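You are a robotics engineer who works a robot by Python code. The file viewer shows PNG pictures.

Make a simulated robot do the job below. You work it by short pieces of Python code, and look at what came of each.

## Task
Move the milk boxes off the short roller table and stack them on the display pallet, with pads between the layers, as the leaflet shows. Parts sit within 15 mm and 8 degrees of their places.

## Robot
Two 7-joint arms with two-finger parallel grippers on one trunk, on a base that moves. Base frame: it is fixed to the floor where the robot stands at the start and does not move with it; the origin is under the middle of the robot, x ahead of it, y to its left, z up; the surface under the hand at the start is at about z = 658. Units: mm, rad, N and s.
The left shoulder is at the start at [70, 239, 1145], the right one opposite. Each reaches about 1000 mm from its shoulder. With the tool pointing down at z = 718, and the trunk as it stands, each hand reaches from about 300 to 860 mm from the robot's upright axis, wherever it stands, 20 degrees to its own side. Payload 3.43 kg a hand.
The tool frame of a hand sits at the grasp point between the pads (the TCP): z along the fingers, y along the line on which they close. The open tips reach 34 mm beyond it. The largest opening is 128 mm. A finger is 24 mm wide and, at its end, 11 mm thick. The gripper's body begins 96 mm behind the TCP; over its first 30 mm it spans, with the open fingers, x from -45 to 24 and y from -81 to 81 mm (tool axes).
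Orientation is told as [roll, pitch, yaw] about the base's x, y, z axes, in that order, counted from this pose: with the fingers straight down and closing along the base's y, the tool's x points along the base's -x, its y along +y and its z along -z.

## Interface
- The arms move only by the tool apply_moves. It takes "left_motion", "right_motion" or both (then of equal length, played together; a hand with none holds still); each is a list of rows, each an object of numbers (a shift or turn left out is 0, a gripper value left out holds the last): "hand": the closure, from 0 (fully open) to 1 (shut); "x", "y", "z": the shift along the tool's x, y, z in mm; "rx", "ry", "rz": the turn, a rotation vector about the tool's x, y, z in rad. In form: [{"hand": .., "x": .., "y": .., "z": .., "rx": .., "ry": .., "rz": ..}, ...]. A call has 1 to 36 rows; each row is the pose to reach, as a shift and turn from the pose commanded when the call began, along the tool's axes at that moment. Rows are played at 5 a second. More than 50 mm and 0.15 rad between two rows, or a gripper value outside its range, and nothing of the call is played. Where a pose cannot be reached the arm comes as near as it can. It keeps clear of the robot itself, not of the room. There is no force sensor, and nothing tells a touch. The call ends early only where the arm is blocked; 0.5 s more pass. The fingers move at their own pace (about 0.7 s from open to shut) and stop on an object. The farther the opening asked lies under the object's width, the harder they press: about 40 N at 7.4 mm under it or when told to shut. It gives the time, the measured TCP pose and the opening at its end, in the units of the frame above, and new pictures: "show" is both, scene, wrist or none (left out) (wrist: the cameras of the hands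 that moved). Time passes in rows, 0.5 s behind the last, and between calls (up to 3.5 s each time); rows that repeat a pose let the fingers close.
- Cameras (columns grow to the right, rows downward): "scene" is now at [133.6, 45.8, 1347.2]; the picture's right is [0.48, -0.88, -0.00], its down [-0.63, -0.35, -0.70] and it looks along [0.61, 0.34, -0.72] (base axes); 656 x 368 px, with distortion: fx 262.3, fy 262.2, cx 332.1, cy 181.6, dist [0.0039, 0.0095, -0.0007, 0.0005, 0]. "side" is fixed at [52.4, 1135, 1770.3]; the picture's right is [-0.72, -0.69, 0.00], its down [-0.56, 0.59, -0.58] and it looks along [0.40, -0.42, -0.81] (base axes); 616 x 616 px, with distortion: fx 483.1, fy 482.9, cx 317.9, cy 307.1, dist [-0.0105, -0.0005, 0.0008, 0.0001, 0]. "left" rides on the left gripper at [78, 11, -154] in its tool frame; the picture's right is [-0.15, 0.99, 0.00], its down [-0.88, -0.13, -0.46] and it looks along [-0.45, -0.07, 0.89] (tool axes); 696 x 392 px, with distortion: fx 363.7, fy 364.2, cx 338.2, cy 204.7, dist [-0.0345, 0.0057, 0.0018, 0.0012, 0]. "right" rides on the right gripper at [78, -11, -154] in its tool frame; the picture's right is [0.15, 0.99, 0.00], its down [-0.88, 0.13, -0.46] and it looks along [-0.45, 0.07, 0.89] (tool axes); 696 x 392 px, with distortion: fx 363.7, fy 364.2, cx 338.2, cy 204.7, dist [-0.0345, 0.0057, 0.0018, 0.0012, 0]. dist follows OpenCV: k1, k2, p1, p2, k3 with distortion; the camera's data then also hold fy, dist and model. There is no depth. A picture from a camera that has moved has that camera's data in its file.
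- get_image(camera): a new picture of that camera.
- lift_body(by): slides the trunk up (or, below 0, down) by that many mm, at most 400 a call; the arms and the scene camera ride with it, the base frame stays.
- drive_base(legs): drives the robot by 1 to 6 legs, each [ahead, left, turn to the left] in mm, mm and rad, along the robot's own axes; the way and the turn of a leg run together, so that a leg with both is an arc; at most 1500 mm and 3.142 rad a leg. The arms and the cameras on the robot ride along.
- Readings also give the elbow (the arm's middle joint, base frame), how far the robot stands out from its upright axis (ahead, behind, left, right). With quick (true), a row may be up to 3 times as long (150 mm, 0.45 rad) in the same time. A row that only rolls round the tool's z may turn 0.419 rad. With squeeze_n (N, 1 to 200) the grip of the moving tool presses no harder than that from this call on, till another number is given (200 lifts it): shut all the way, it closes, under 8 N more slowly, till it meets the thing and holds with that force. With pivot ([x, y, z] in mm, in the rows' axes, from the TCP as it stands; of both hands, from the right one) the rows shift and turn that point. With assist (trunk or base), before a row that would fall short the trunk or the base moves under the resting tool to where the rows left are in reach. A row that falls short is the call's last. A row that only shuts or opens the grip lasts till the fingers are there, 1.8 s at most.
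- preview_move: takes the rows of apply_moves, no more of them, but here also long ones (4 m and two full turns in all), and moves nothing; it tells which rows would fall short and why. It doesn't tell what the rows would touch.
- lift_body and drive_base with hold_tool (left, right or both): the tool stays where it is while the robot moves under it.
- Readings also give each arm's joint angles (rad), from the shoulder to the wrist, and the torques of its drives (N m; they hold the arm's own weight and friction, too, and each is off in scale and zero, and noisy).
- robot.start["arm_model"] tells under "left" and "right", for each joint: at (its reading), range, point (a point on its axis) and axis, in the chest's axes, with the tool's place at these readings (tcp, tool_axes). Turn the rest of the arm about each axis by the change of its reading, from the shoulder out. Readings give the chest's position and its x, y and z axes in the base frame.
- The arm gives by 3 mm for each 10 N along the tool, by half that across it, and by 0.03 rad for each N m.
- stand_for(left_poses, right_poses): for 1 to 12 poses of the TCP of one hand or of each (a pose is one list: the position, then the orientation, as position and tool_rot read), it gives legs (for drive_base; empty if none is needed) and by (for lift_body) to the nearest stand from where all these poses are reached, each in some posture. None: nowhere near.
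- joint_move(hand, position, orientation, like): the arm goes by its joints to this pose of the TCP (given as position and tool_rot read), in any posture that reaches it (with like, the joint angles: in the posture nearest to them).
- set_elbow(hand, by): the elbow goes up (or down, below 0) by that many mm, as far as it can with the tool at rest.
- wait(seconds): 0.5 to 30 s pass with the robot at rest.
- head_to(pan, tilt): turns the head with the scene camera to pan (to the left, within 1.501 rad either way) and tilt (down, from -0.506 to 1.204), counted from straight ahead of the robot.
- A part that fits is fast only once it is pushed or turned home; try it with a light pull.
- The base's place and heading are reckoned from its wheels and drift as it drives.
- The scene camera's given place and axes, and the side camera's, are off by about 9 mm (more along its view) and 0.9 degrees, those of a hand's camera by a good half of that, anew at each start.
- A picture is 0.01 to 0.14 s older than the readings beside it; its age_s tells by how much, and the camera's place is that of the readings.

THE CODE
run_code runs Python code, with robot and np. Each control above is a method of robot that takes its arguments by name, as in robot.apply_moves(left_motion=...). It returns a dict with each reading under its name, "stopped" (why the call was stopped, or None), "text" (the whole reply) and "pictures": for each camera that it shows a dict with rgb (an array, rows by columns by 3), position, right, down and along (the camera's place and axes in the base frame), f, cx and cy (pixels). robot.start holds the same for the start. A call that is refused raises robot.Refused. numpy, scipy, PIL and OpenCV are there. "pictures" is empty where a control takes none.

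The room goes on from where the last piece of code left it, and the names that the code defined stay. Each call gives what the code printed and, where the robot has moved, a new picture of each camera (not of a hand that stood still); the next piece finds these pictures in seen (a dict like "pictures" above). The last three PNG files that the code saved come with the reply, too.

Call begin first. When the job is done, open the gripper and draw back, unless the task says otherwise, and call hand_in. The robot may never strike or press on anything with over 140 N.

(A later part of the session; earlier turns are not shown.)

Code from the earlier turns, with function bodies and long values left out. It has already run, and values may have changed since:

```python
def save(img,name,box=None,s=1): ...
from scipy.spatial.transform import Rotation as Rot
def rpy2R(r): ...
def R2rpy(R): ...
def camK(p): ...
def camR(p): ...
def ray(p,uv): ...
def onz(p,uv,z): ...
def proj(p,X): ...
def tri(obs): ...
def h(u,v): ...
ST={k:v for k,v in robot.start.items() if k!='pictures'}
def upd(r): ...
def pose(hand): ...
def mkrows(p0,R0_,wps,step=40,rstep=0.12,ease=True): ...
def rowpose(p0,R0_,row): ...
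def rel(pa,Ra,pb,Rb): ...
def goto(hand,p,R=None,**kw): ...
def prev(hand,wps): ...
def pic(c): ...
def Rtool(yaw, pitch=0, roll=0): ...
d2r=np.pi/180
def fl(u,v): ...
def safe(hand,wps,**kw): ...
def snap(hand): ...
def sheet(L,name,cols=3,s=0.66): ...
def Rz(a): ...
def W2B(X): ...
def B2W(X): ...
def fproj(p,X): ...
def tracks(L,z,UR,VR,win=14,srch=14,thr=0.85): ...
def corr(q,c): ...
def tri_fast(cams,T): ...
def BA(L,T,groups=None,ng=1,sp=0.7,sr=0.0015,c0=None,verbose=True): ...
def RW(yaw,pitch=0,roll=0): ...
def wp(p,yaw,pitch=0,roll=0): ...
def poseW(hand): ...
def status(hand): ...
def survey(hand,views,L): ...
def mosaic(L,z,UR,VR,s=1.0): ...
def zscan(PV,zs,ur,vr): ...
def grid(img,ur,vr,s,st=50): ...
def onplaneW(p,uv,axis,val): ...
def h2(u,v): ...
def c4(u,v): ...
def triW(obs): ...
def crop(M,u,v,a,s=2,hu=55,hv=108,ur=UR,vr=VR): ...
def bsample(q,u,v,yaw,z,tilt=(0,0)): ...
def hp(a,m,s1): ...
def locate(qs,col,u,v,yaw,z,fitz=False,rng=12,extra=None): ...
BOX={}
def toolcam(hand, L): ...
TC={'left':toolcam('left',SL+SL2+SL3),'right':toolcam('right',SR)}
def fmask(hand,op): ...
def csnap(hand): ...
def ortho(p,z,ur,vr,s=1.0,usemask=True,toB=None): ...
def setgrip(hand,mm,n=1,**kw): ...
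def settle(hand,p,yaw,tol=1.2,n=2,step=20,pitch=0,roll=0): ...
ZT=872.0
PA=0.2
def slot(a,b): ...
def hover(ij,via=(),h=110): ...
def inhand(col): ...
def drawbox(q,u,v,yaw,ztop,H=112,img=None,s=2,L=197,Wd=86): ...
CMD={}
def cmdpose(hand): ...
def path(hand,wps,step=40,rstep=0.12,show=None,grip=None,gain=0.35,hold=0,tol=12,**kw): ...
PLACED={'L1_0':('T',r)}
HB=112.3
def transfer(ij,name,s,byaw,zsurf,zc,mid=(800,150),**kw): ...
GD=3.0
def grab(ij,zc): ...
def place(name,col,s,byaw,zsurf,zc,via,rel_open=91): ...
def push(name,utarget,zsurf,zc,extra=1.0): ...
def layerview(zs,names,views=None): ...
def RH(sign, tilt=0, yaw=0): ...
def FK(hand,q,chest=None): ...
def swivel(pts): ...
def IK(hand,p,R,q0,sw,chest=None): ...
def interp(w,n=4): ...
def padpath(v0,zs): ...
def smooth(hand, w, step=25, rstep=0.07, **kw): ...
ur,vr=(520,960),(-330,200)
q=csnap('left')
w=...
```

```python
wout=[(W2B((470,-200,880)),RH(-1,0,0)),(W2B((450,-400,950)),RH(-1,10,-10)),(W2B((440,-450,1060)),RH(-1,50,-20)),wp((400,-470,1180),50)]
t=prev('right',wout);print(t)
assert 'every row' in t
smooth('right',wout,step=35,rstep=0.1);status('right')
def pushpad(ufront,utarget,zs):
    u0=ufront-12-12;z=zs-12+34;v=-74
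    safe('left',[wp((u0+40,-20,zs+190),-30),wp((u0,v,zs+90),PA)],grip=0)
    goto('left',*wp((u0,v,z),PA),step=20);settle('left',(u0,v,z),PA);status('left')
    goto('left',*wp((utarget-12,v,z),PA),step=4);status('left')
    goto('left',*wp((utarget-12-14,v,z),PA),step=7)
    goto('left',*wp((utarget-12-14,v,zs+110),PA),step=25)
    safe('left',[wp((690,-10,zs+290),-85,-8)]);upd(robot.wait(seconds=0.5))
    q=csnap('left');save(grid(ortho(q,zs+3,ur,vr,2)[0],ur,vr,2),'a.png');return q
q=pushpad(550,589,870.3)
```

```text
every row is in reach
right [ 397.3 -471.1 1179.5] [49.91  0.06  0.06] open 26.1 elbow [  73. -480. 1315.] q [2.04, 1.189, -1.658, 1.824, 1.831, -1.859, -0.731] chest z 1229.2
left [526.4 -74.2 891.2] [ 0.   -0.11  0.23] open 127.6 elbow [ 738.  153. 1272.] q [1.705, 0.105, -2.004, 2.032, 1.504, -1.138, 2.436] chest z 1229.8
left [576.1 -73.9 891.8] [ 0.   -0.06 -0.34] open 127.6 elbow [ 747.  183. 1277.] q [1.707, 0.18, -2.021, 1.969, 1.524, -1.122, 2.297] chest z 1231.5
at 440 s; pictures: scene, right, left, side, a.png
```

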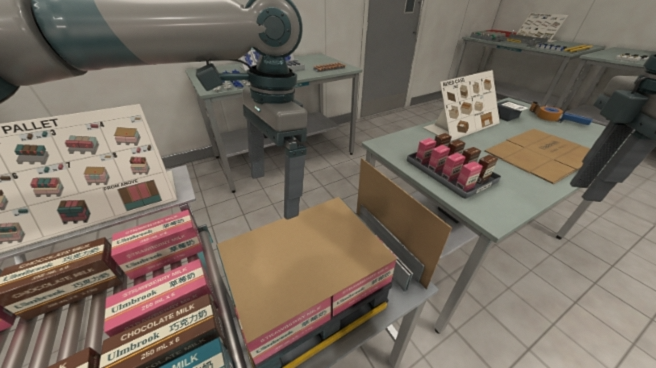

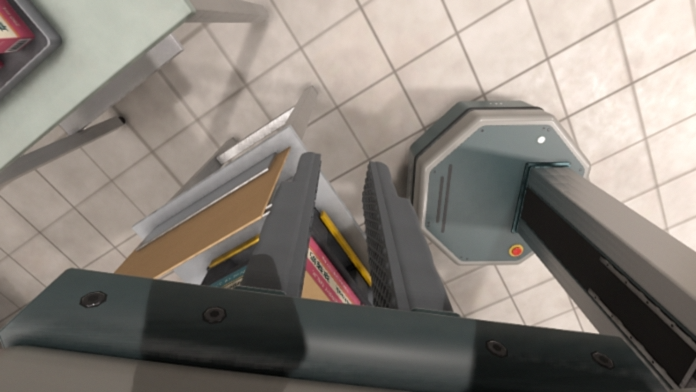

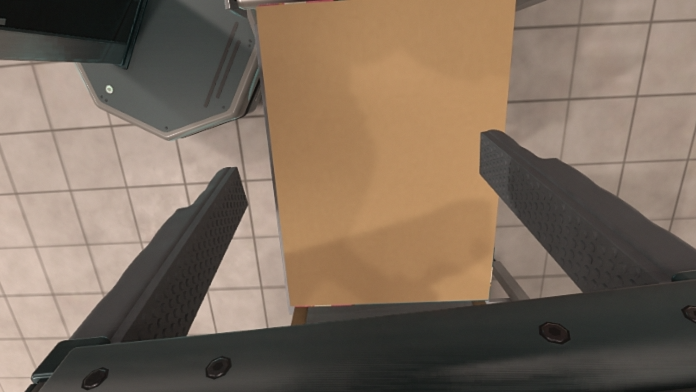

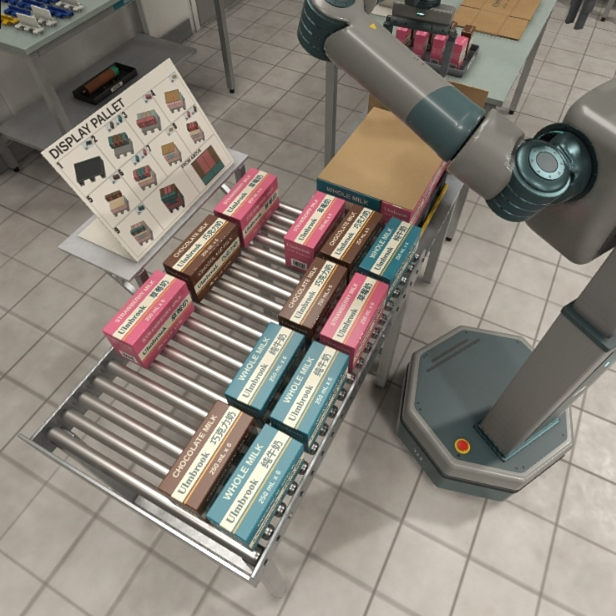

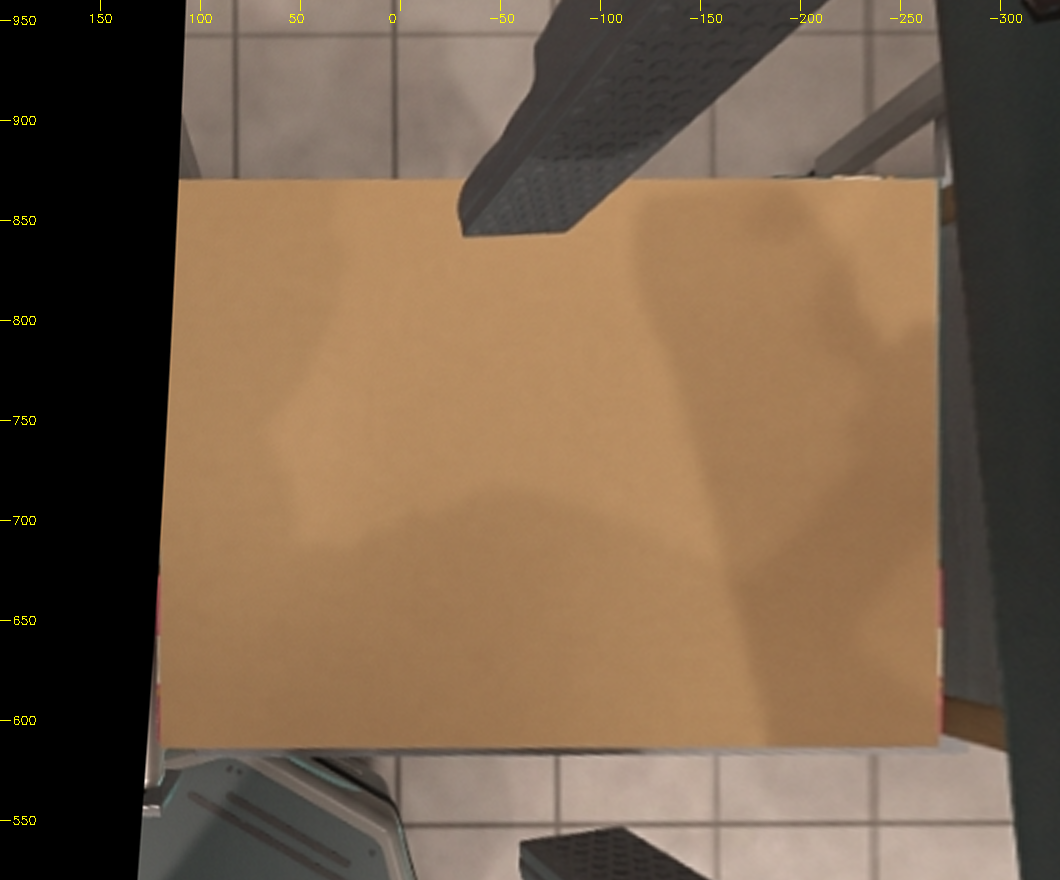

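```python
safe('left',[wp((800,250,1130),-60),wp((900,420,1080),0,0)]);upd(robot.wait(seconds=0.5));A1=csnap('left')
safe('left',[wp((990,440,1050),0,-20)]);upd(robot.wait(seconds=0.5));A2=csnap('left')
save(A1['rgb'],'a.png',s=2);save(A2['rgb'],'b.png',s=2)
```

```text
at 448 s; pictures: scene, left, side, a.png, b.png
```

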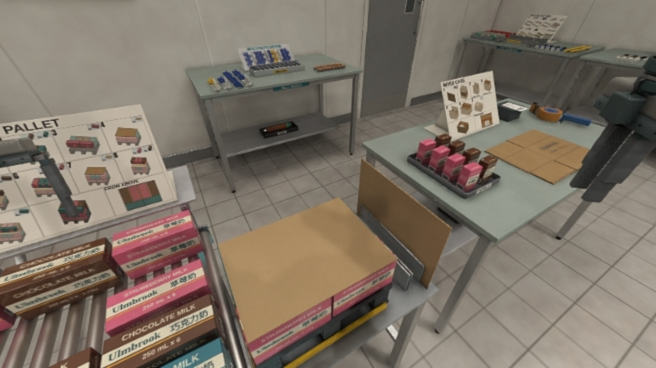

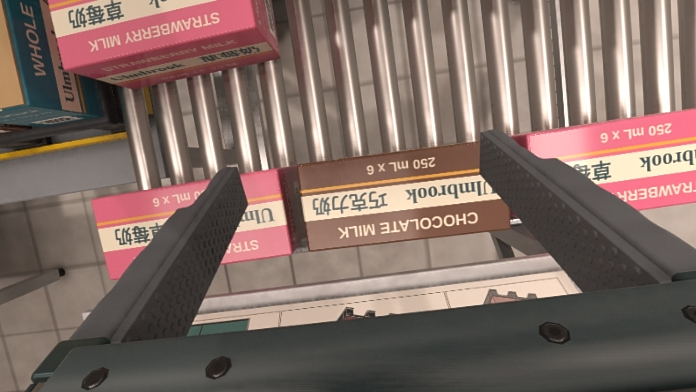

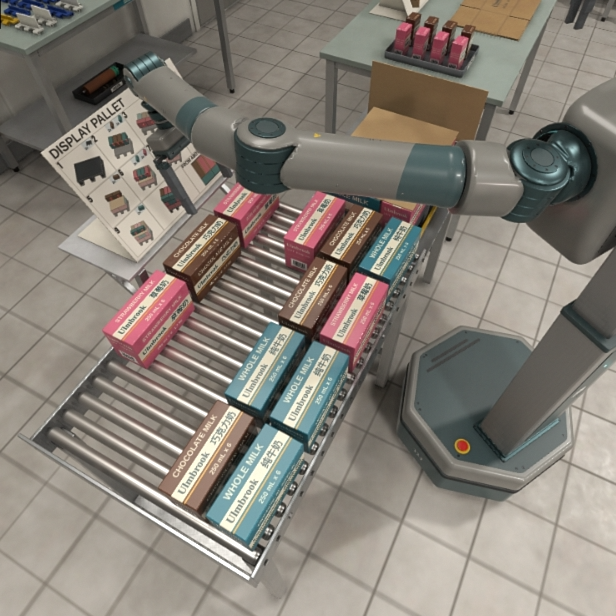

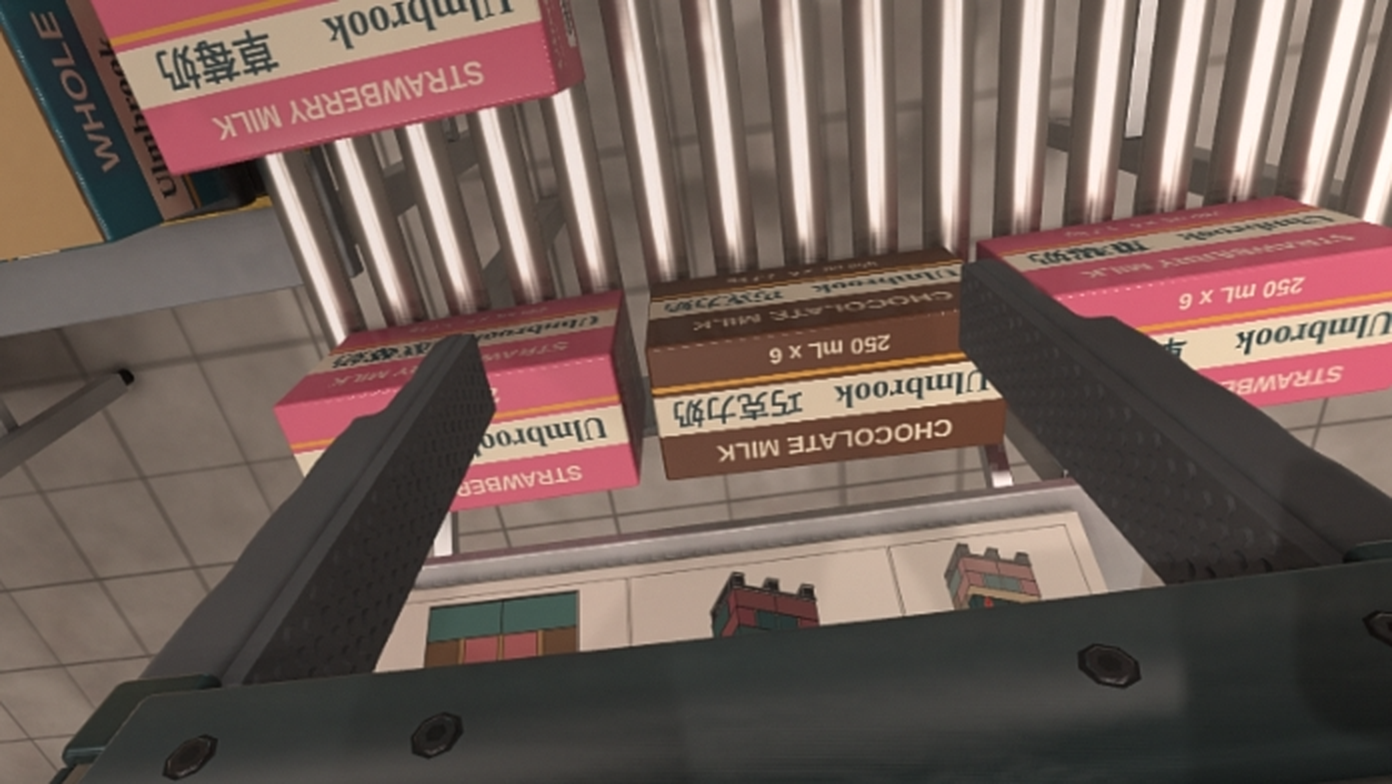

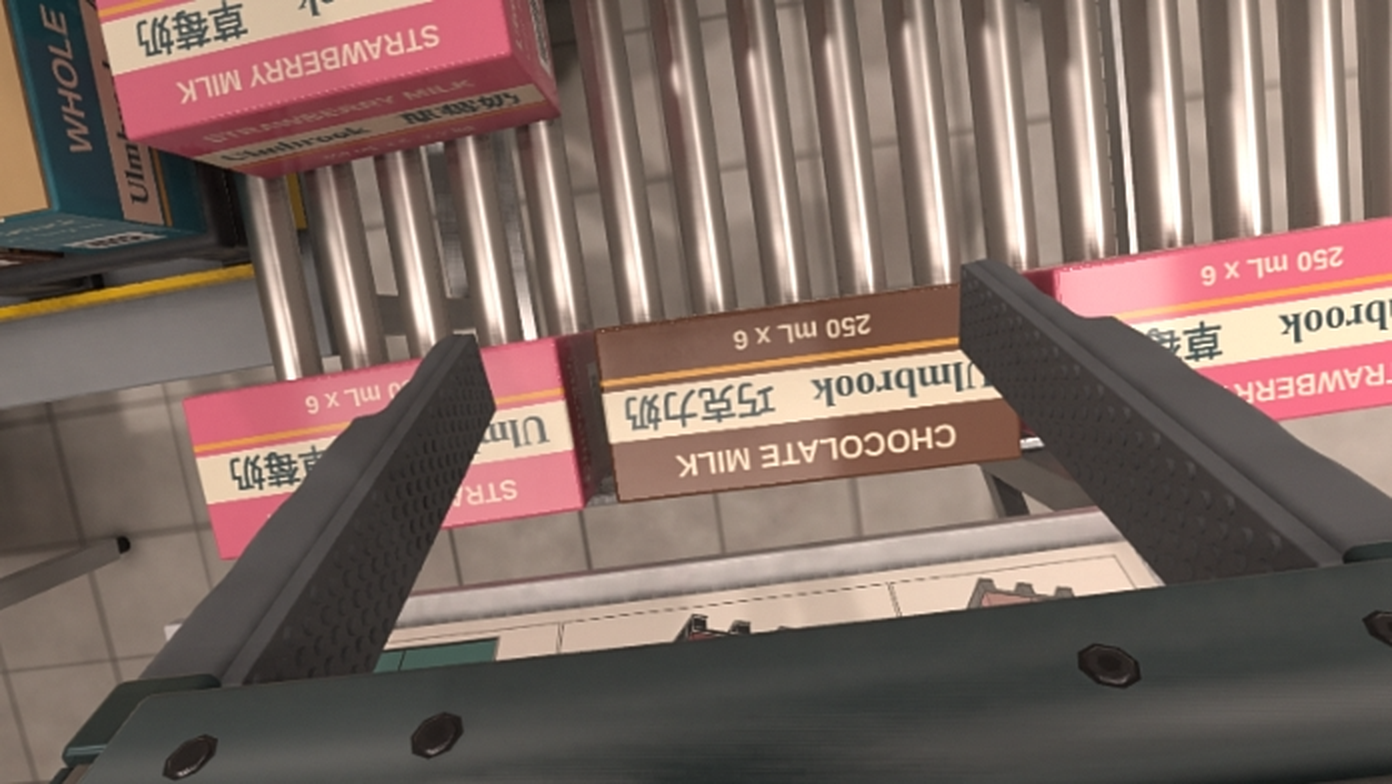

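```python
P1,e=triW([(A1,h2(889,547)),(A2,h2(890,583))]);print('leaflet line',P1,e)
print(triW([(A1,h2(629,579)),(A2,h2(559,625))]))
print('leaflet corner',triW([(A1,h2(1075,511)),(A2,h2(1128,541))]))
for z in(880,885,890,895,900):
    print(z,onplaneW(A1,h2(760,524),2,z),onplaneW(A2,h2(740,556),2,z))
```

```text
leaflet line [1100.6  500.5  900.4] [-0.8  0.1  1.  -0.2]
(array([1101.8,  350. ,  901.2]), array([-1.1,  0.6,  1.4, -0.6]))
leaflet corner (array([1098.1,  609.3,  891.5]), array([-0.3, -0. ,  0.4, -0. ]))
880 [[1089.142  430.938  880.   ]] [[1087.062  434.849  880.   ]]
885 [[1085.362  430.782  885.   ]] [[1085.323  434.91   885.   ]]
890 [[1081.582  430.625  890.   ]] [[1083.583  434.971  890.   ]]
895 [[1077.802  430.469  895.   ]] [[1081.843  435.032  895.   ]]
900 [[1074.022  430.313  900.   ]] [[1080.104  435.093  900.   ]]
at 448 s; pictures: none, as the robot has not moved
```

```python
def hover(ij,via=(),h=110,op=96):
    b=BOX[ij]
    safe('left',list(via)+[wp((b['u'],b['v'],ZT+h),b['yaw']-90)],grip=1-op/128)
    upd(robot.wait(seconds=0.5))
    q=csnap('left');r=locate(q,b['c'],b['u'],b['v'],b['yaw'],ZT,rng=8)
    print('hover',ij,b['c'],'seen',r,'shift',r[:3]-[b['u'],b['v'],b['yaw']]);status('left')
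    if r[3]<0.85: raise RuntimeError('bad match')
    b.update(u=r[0],v=r[1],yaw=r[2]);return q
def inhand(col):
    q=snap('left');c=dict(TC['left']);R=RW(-90)
    c['position']=R@TC['left']['position'];c['right'],c['down'],c['along']=camR(TC['left'])@R.T
    c['rgb']=q['rgb'];c['mask']=fmask('left',ST['left_opening'])
    return locate(c,col,0,0,0,GD,fitz=True,rng=4)
def grab(ij,zc):
    b=BOX[ij];y=b['yaw']-90
    t=prev('left',[wp((b['u'],b['v'],ZT-GD),y),wp((b['u'],b['v'],ZT+140),y),wp((b['u'],b['v'],zc),y)])
    if 'every row' not in t: print(t);raise RuntimeError('reach')
    goto('left',*wp((b['u'],b['v'],ZT+52),y),step=25)
    settle('left',(b['u'],b['v'],ZT+52),y,tol=1.4)
    goto('left',*wp((b['u'],b['v'],ZT-GD),y),step=13)
    a,e=poseW('left')
    if abs(a[2]-(ZT-GD))>3.5: status('left');raise RuntimeError('not down')
    setgrip('left',0)
    if not 82<ST['left_opening']<89: status('left');raise RuntimeError('grip')
    goto('left',*wp((b['u'],b['v'],ZT-GD+18),y),step=8)
    ih=inhand(b['c']);print('grip',ST['left_opening'],'in hand',ih)
    if ih[4]<0.85 or abs(ih[3]-GD)>4.5: raise RuntimeError('in hand')
    safe('left',[wp((b['u'],b['v'],zc),y)],step=28)
    return ih
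def place(name,col,s,byaw,zsurf,zc,via,rel_open=91):
    ty=byaw-90
    safe('left',list(via)+[wp((s[0],s[1],zc),ty)],step=35)
    ih=inhand(col)
    if ih[4]<0.85 or abs(ih[3]-GD)>4.5 or abs(ih[1])>5: print(ih);raise RuntimeError('in hand')
    c,sn=np.cos(byaw*d2r),np.sin(byaw*d2r)
    t=np.array(s)-[c*ih[0]-sn*ih[1],sn*ih[0]+c*ih[1]];ty-=ih[2]
    zt=zsurf+HB-ih[3]
    tx=prev('left',[wp((t[0],t[1],zt-3),ty)])
    if 'every row' not in tx: print(tx);raise RuntimeError('reach')
    settle('left',(t[0],t[1],min(zc,zt+HB+15)),ty,tol=1.4,n=3)
    goto('left',*wp((t[0],t[1],zt+HB-15),ty),step=8)
    a,e=poseW('left')
    if a[2]>zt+HB-15+4: status('left');raise RuntimeError('caught on a neighbour')
    goto('left',*wp((t[0],t[1],zt+48),ty),step=20)
    settle('left',(t[0],t[1],zt+48),ty,tol=1.6)
    goto('left',*wp((t[0],t[1],zt+7),ty),step=14)
    a,e=poseW('left')
    if a[2]>zt+10.5: status('left');raise RuntimeError('early contact')
    settle('left',(t[0],t[1],zt+7),ty,tol=1.5,n=1)
    goto('left',*wp((t[0],t[1],zt-2.4),ty),step=4,gain=0)
    a,e=poseW('left');print('down',a,e,'expected',np.r_[t,zt])
    if abs(a[2]-zt)>3.5: raise RuntimeError('height')
    setgrip('left',rel_open)
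    goto('left',*wp((t[0],t[1],zt+48),ty),step=14)
    goto('left',*wp((t[0],t[1],zc),ty),step=35)
    q=csnap('left');r=locate(q,col,s[0],s[1],byaw,zsurf+HB,fitz=True,rng=4)
    print(name,col,'placed',r,'err',r[:4]-[s[0],s[1],byaw,zsurf+HB]);PLACED[name]=(col,r)
    return r
def transfer(ij,name,s,byaw,zsurf,zc,mid=(800,260),**kw):
    global GD
    b=BOX[ij];GD=-5.0 if ij[0]==4 else 2.0
    a,e=poseW('left')
    hover(ij,[wp((mid[0],mid[1],max(zc,a[2])),-70),wp((min(b['u'],985),b['v'],max(zc-60,ZT+120)),-90)],op=94 if ij[0]==4 else 96)
    grab(ij,zc)
    r=place(name,b['c'],s,byaw,zsurf,zc,[wp((mid[0],mid[1],zc),(byaw-90)*0.6-90*0.4)],**kw)
    b['done']=True;return r
Z2=873.5;ZC2=1132
safe('left',[wp((900,400,1120),-30,0)])
transfer((4,1),'L2_0',slot(100.5,-100.5),PA,Z2,ZC2,mid=(850,260))
```

```text
hover (4, 1) B seen [1015.125  476.286   -0.676    0.978] shift [-0.088 -1.225  0.073]
left [1014.9  478.   979.8] [-90.76   0.06   0.  ] open 94.0 elbow [ 699.  613. 1245.] q [1.705, 1.246, -1.81, 1.23, 1.648, -1.475, -1.084] chest z 1231.2
grip 85.7 in hand [-0.226 -0.138 -0.164 -4.803  0.977]
down [ 834.4 -173.7  991. ] [-89.67  -0.11  -0.11] expected [ 834.565 -174.017  990.49 ]
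L2_0 B placed [ 834.109 -177.065    0.287  985.696    0.984] err [-0.241 -2.916  0.087 -0.104]
at 485 s; pictures: scene, left, side
```

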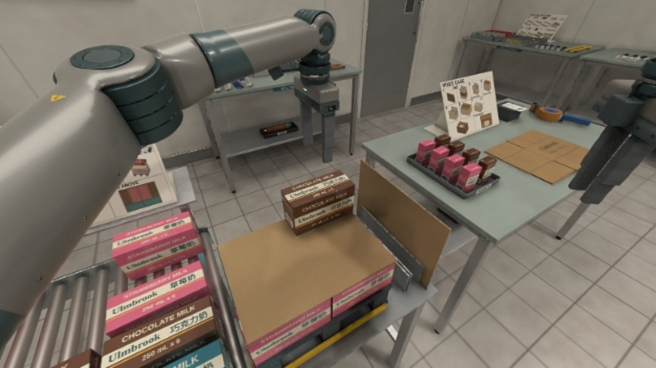

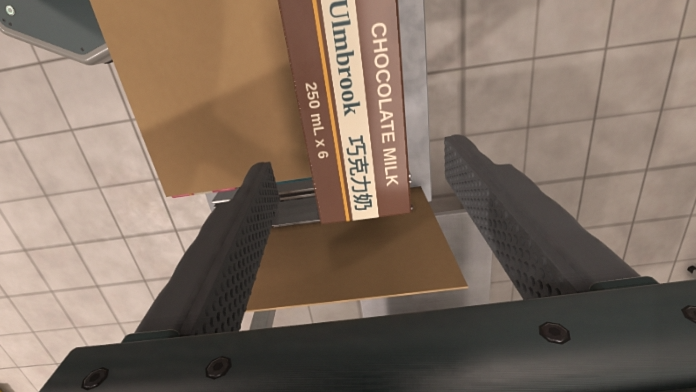

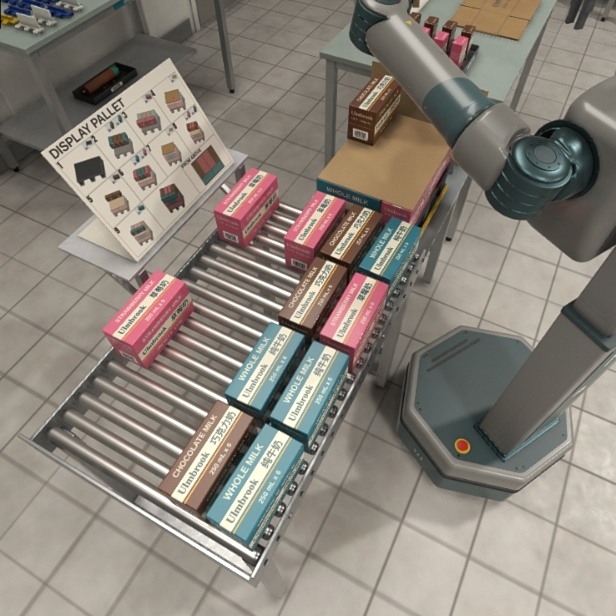

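```python
transfer((1,3),'L2_1',slot(100.5,101),PA,Z2,ZC2,mid=(820,300))
transfer((4,0),'L2_2',slot(-45.5,-155.3),90+PA,Z2,ZC2,mid=(820,200))
```

```text
hover (1, 3) B seen [693.937 902.243   0.89    0.985] shift [ 1.729  0.602 -0.08 ]
left [691.7 899.9 982.4] [-88.86   0.11   0.  ] open 95.6 elbow [ 374.  785. 1244.] q [1.511, 2.135, -1.613, 1.351, 1.625, -1.487, -1.812] chest z 1236.3
grip 86.0 in hand [-0.214  1.574 -0.163  3.129  0.975]
down [833.8  24.8 982.3] [-89.49   0.06  -0.11] expected [833.82   25.797 982.576]
L2_1 B placed [833.375  26.138   0.33  984.423   0.985] err [-0.272 -1.212  0.13  -1.377]
hover (4, 0) P seen [1016.105  265.651    0.947    0.977] shift [-0.392  0.806  0.031]
left [1015.6  265.   982.4] [-89.04  -0.17  -0.06] open 93.6 elbow [ 763.  496. 1224.] q [1.517, 0.941, -1.515, 1.253, 1.534, -1.571, -0.716] chest z 1234.4
grip 86.1 in hand [ 0.148  0.409 -0.082 -5.937  0.965]
down [ 690.1 -229.4  990.6] [ 0.23 -0.    0.  ] expected [ 688.837 -229.614  991.753]
L2_2 P placed [ 688.435 -229.258   90.142  983.032    0.977] err [-0.108  0.2   -0.058 -2.768]
at 567 s; pictures: scene, left, side
```

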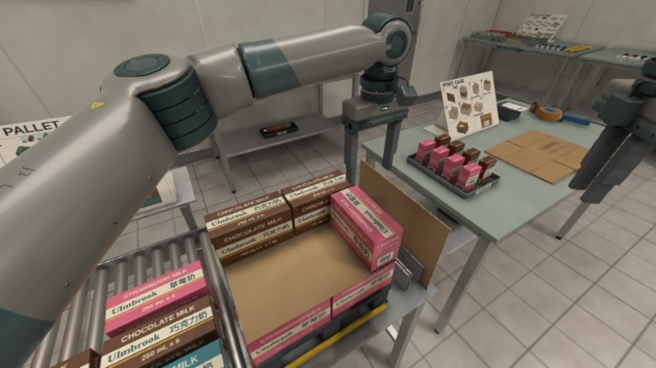

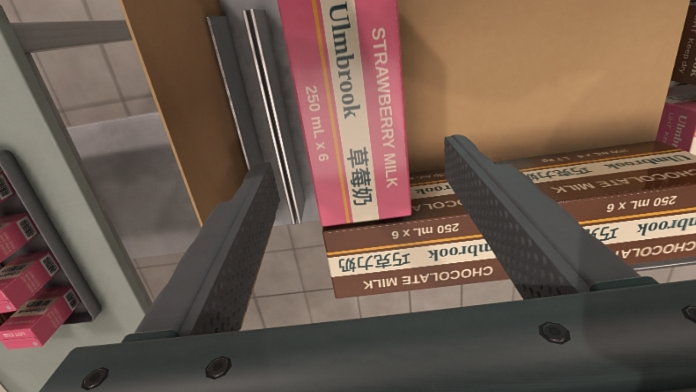

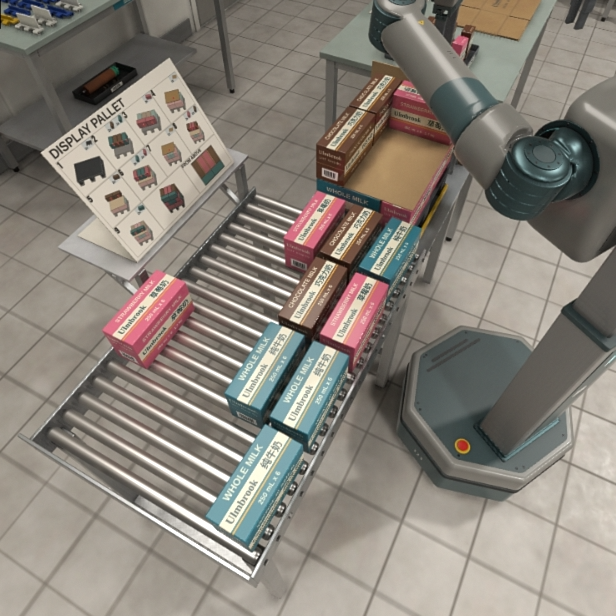

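```python
Z2=872.8
transfer((1,2),'L2_3',slot(-45.5,-51.8),90+PA,Z2,ZC2,mid=(800,260))
transfer((0,3),'L2_4',slot(-45.5,51.8),90+PA,Z2,ZC2,mid=(800,380))
```

```text
hover (1, 2) T seen [694.758 691.052   1.993   0.981] shift [1.392 2.036 0.026]
left [692.3 689.9 983.3] [-88.01  -0.17   0.23] open 95.8 elbow [ 366.  783. 1252.] q [1.499, 2.154, -1.59, 2.005, 1.571, -1.478, -1.161] chest z 1235.1
grip 85.8 in hand [-0.106  0.886  0.014  1.461  0.974]
down [ 689.6 -127.3  982.6] [ 0.17 -0.06  0.11] expected [ 689.038 -125.853  983.617]
L2_3 T placed [ 688.262 -126.332   90.132  985.433    0.986] err [ 0.08  -0.374 -0.068  0.333]
hover (0, 3) T seen [584.949 903.662  -1.314   0.979] shift [-0.503  2.435  0.162]
left [583.7 901.6 980.3] [-91.44   0.06  -0.34] open 95.9 elbow [ 270.  774. 1234.] q [1.545, 2.374, -1.604, 1.555, 1.59, -1.524, -1.892] chest z 1227.0
grip 85.7 in hand [-0.143  1.263 -0.229  2.954  0.974]
down [688.7 -21.6 983.1] [ 0.52 -0.06 -0.11] expected [688.954 -22.243 982.212]
L2_4 T placed [686.642 -24.242  90.329 984.282   0.987] err [-1.177 -1.883  0.129 -0.818]
at 654 s; pictures: scene, left, side
```

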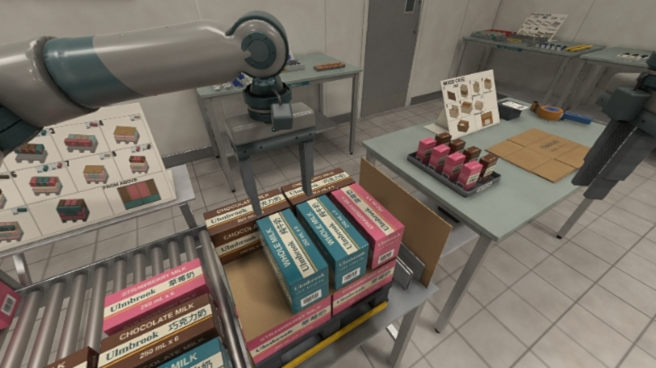

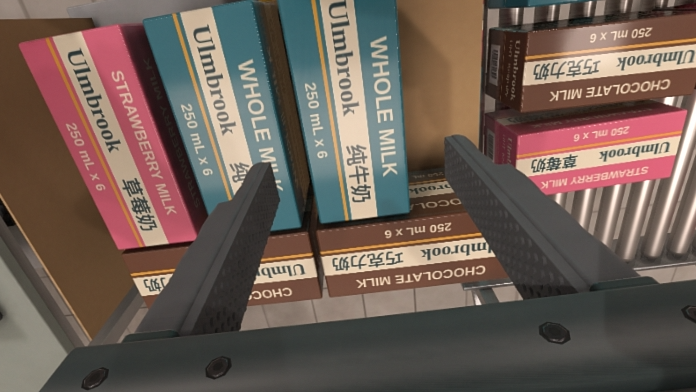

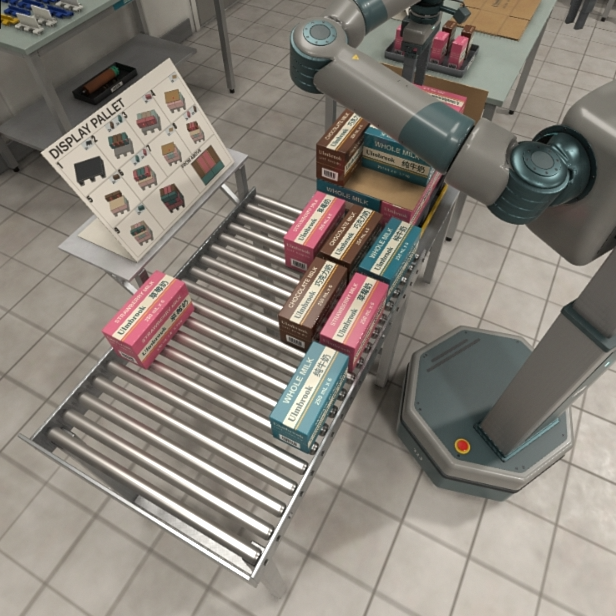

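```python
transfer((4,2),'L2_5',slot(-45.5,155),90+PA,Z2,ZC2,mid=(820,320))
LV2=layerview(985,['L2_%d'%i for i in range(6)])
```

```text
hover (4, 2) P seen [1015.213  693.352    0.777    0.979] shift [ 0.63   2.63  -0.021]
left [1017.4  688.   981.4] [-89.61   0.17   0.23] open 93.7 elbow [ 677.  634. 1217.] q [1.381, 1.321, -1.306, 0.742, 1.485, -1.583, -1.625] chest z 1233.6
grip 85.9 in hand [ 0.057  1.775  0.23  -3.653  0.97 ]
down [689.   80.5 990.1] [ 0.34 -0.23 -0.17] expected [689.024  80.754 988.841]
L2_5 P placed [687.755  80.657  90.523 983.688   0.984] err [ 0.295 -0.183  0.323 -1.412]
L2_0 B [ 834.076 -175.926    0.223    0.959] a,b= [ 100.2 -102.3]
L2_1 B [832.823  25.629   0.425   0.956] a,b= [99.7 99.3]
L2_2 P [ 689.419 -230.179   90.237    0.958] a,b= [ -44.6 -156. ]
L2_3 T [ 689.043 -127.23    90.191    0.968] a,b= [-44.6 -53.1]
L2_4 T [687.097 -23.882  90.352   0.968] a,b= [-46.2  50.3]
L2_5 P [688.003  79.348  90.552   0.968] a,b= [-45.  153.5]
at 701 s; pictures: scene, left, side, a.png
```

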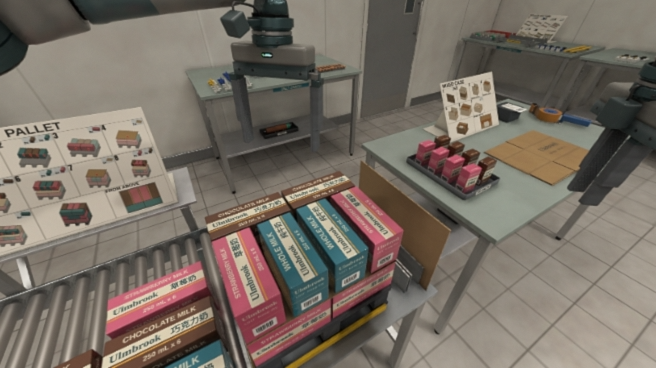

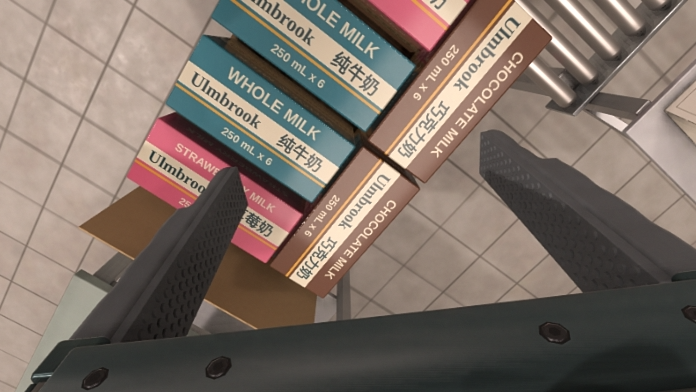

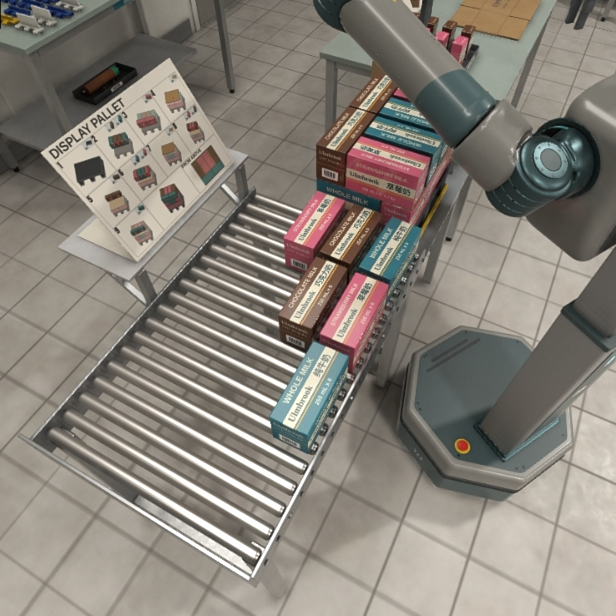

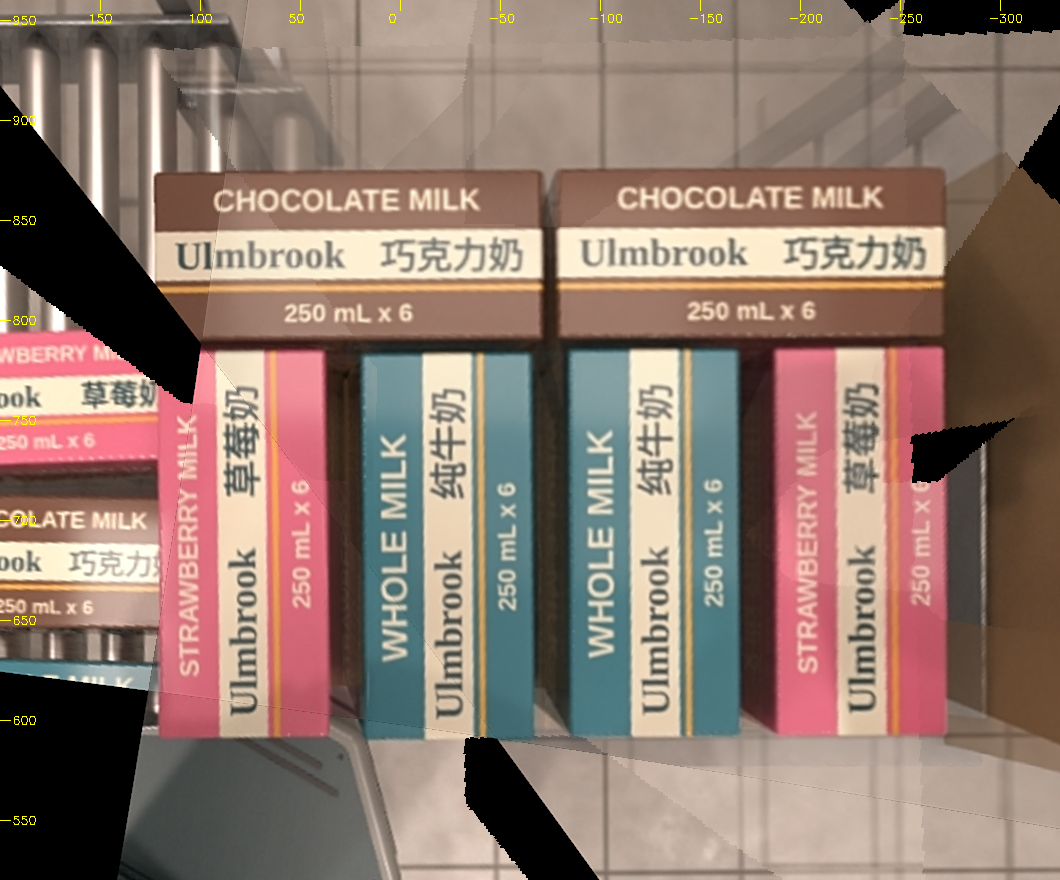

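```python
safe('left',[wp((800,250,1200),-70),wp((800,560,1100),-90)])
upd(robot.lift_body(by=115));CMD.clear()
safe('right',[wp((560,-430,1200),20),wp((749.7,-405.3,1040),0.2)],grip=1-44/128);upd(robot.wait(seconds=0.5));status('right')
PQ3=csnap('right')
u2,v2=(520,980),(-460,-320)
save(grid(ortho(PQ3,945,u2,v2,2,False)[0],u2,v2,2,20),'a.png')
ZS=984.9
w=[wp((749.7,-405.3,944),0.2)]+padpath(-405.3,ZS)+[(W2B((550,-74,ZS+2)),RH(-1,0)),(W2B((490,-74,ZS+2)),RH(-1,0))]
print(prev('right',w))
```

```text
right [ 746.5 -404.8 1042.4] [ 0.34  0.06 -0.06] open 44.0 elbow [ 412. -375. 1342.] q [1.576, 0.365, -1.826, 0.916, 1.73, -1.37, 0.003] chest z 1348.3
every row is in reach
at 713 s; pictures: scene, right, left, side, a.png
```

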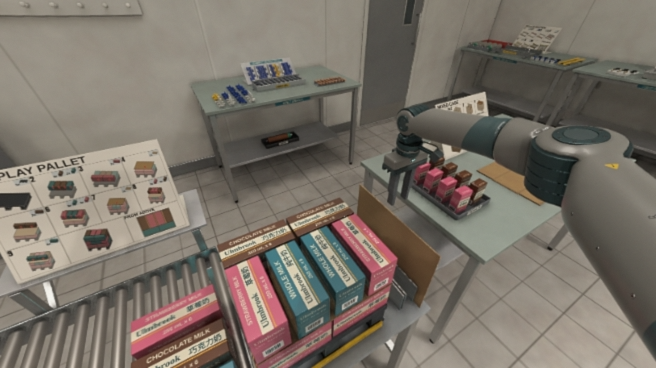

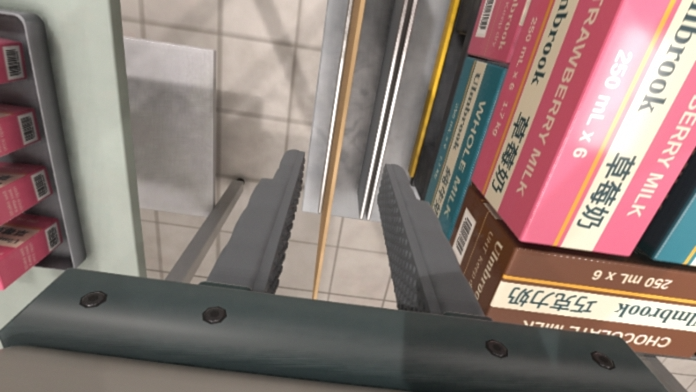

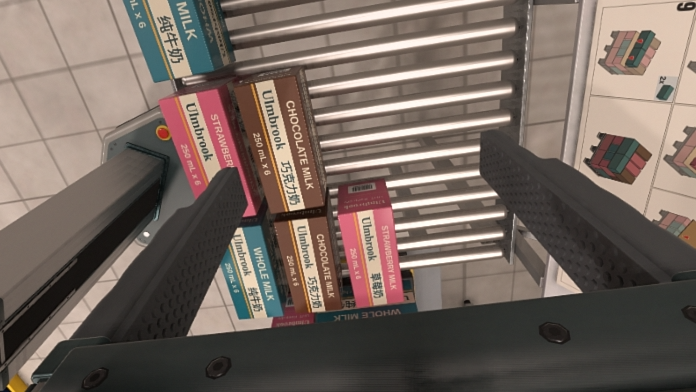

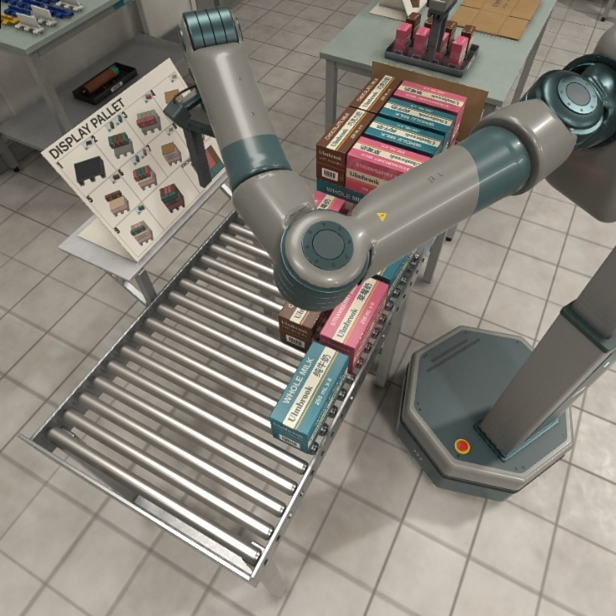

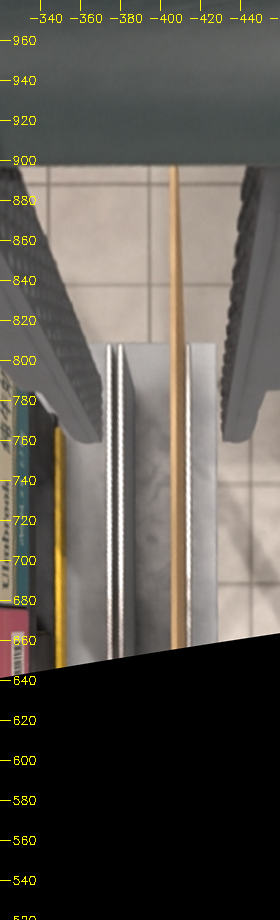

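```python
v0=-406.2
goto('right',*wp((749.7,v0,990),0.2),step=20);settle('right',(749.7,v0,990),0.2)
goto('right',*wp((749.7,v0,944),0.2),step=15);settle('right',(749.7,v0,944),0.2);status('right')
setgrip('right',14);setgrip('right',0);status('right')
assert 1<ST['right_opening']<4
goto('right',*wp((749.7,v0,1070),0.2),step=15)
w=padpath(v0,ZS)
goto('right',*wp((749.7,v0,ZS+314),0.2),step=25);status('right')
save(pic('scene')['rgb'],'b.png',s=1.5)
assert 1<ST['right_opening']<4
smooth('right',w[1:4]);status('right')
smooth('right',w[4:9]);print(B2W(pose('right')[0]),ST['right_joint angles'],B2W(ST['right_elbow']),ST['right_opening'])
```

```text
right [ 750.4 -405.6  944.2] [ 0.46  0.06 -0.06] open 44.0 elbow [ 425. -353. 1277.] q [1.419, 0.305, -1.799, 0.766, 1.67, -1.272, -0.068] chest z 1348.3
right [ 752.1 -405.9  943.5] [ 0.34 -0.   -0.06] open 1.8 elbow [ 424. -350. 1279.] q [1.419, 0.3, -1.799, 0.759, 1.669, -1.274, -0.072] chest z 1348.3
right [ 748.7 -406.7 1298.7] [ 0.46 -0.   -0.11] open 1.8 elbow [ 417. -346. 1470.] q [1.866, 0.302, -1.703, 0.744, 1.792, -1.747, -0.089] chest z 1353.6
right [ 700.3  -74.6 1300.4] [89.61  0.29  0.17] open 1.8 elbow [ 451. -300. 1478.] q [1.861, 0.169, -1.475, 1.499, 1.852, -1.724, -0.723] chest z 1349.5
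[ 642.993  -74.592 1066.9  ] [1.059, 0.515, -1.967, 2.234, -0.799, -1.365, 0.183] [ 311.255 -387.874 1152.3  ] 1.8
at 738 s; pictures: scene, right, side, b.png
```

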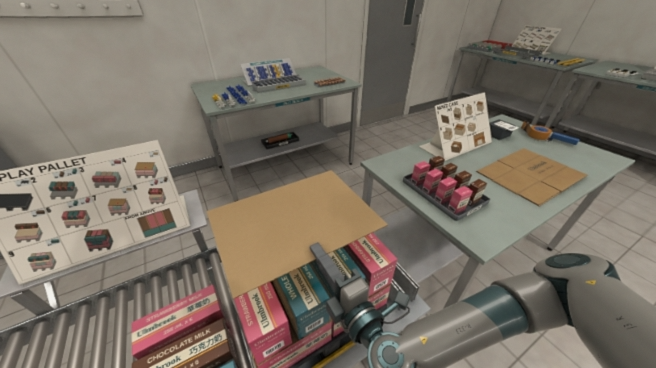

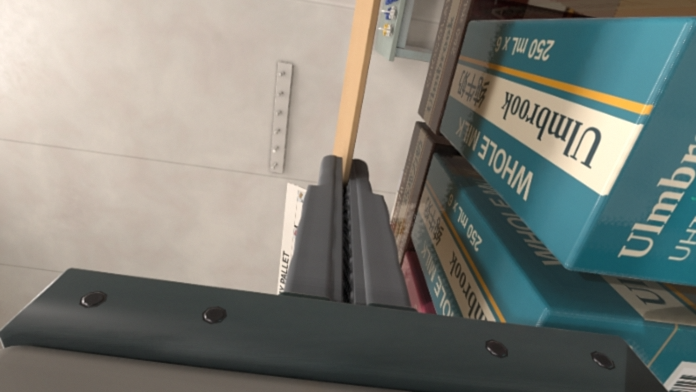

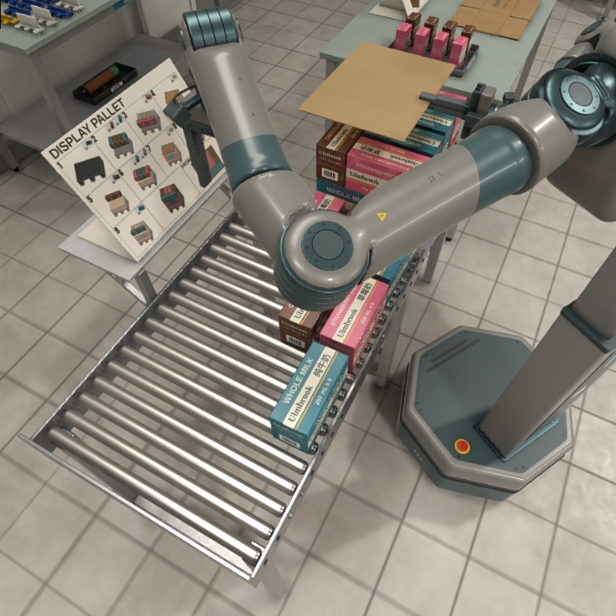

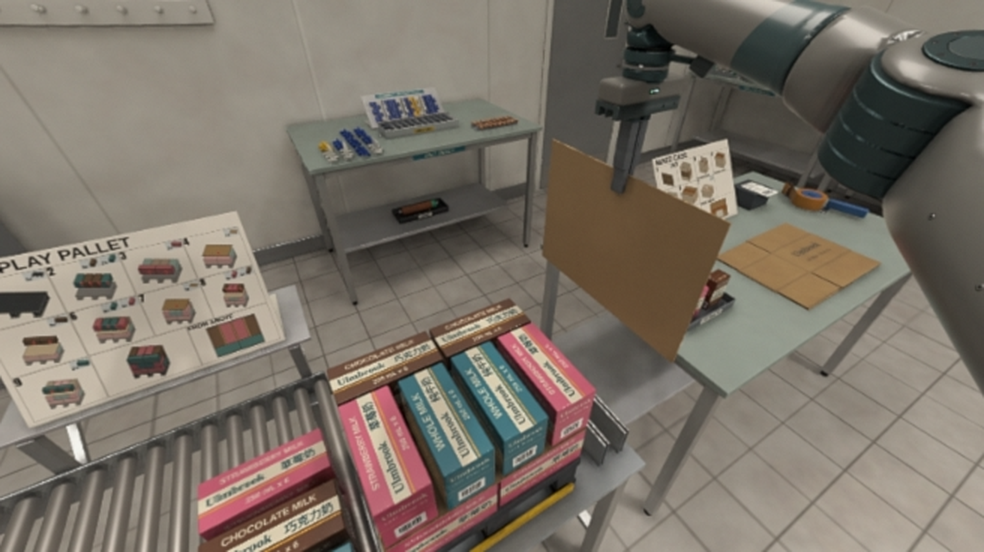

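```python
smooth('right',[(W2B((552,-74,ZS+55)),RH(-1,0,PA))],step=20)
goto('right',W2B((550,-74,ZS+20)),RH(-1,0,PA),step=12);goto('right',W2B((550,-74,ZS+12)),RH(-1,0,PA),step=12);print(B2W(pose('right')[0]),B2W(pose('right')[1].T).T)
safe('left',[wp((760,250,1265),-90),wp((700,10,1285),-90,-8)]);upd(robot.wait(seconds=0.5))
q=csnap('left')
save(grid(ortho(q,ZS+13.5,ur,vr,2)[0],ur,vr,2),'a.png')
```

```text
[550.959 -72.987 996.8  ] [[ 0.007  0.002  1.   ]
 [-1.     0.002  0.007]
 [-0.002 -1.     0.002]]
at 746 s; pictures: scene, right, left, side, a.png
```

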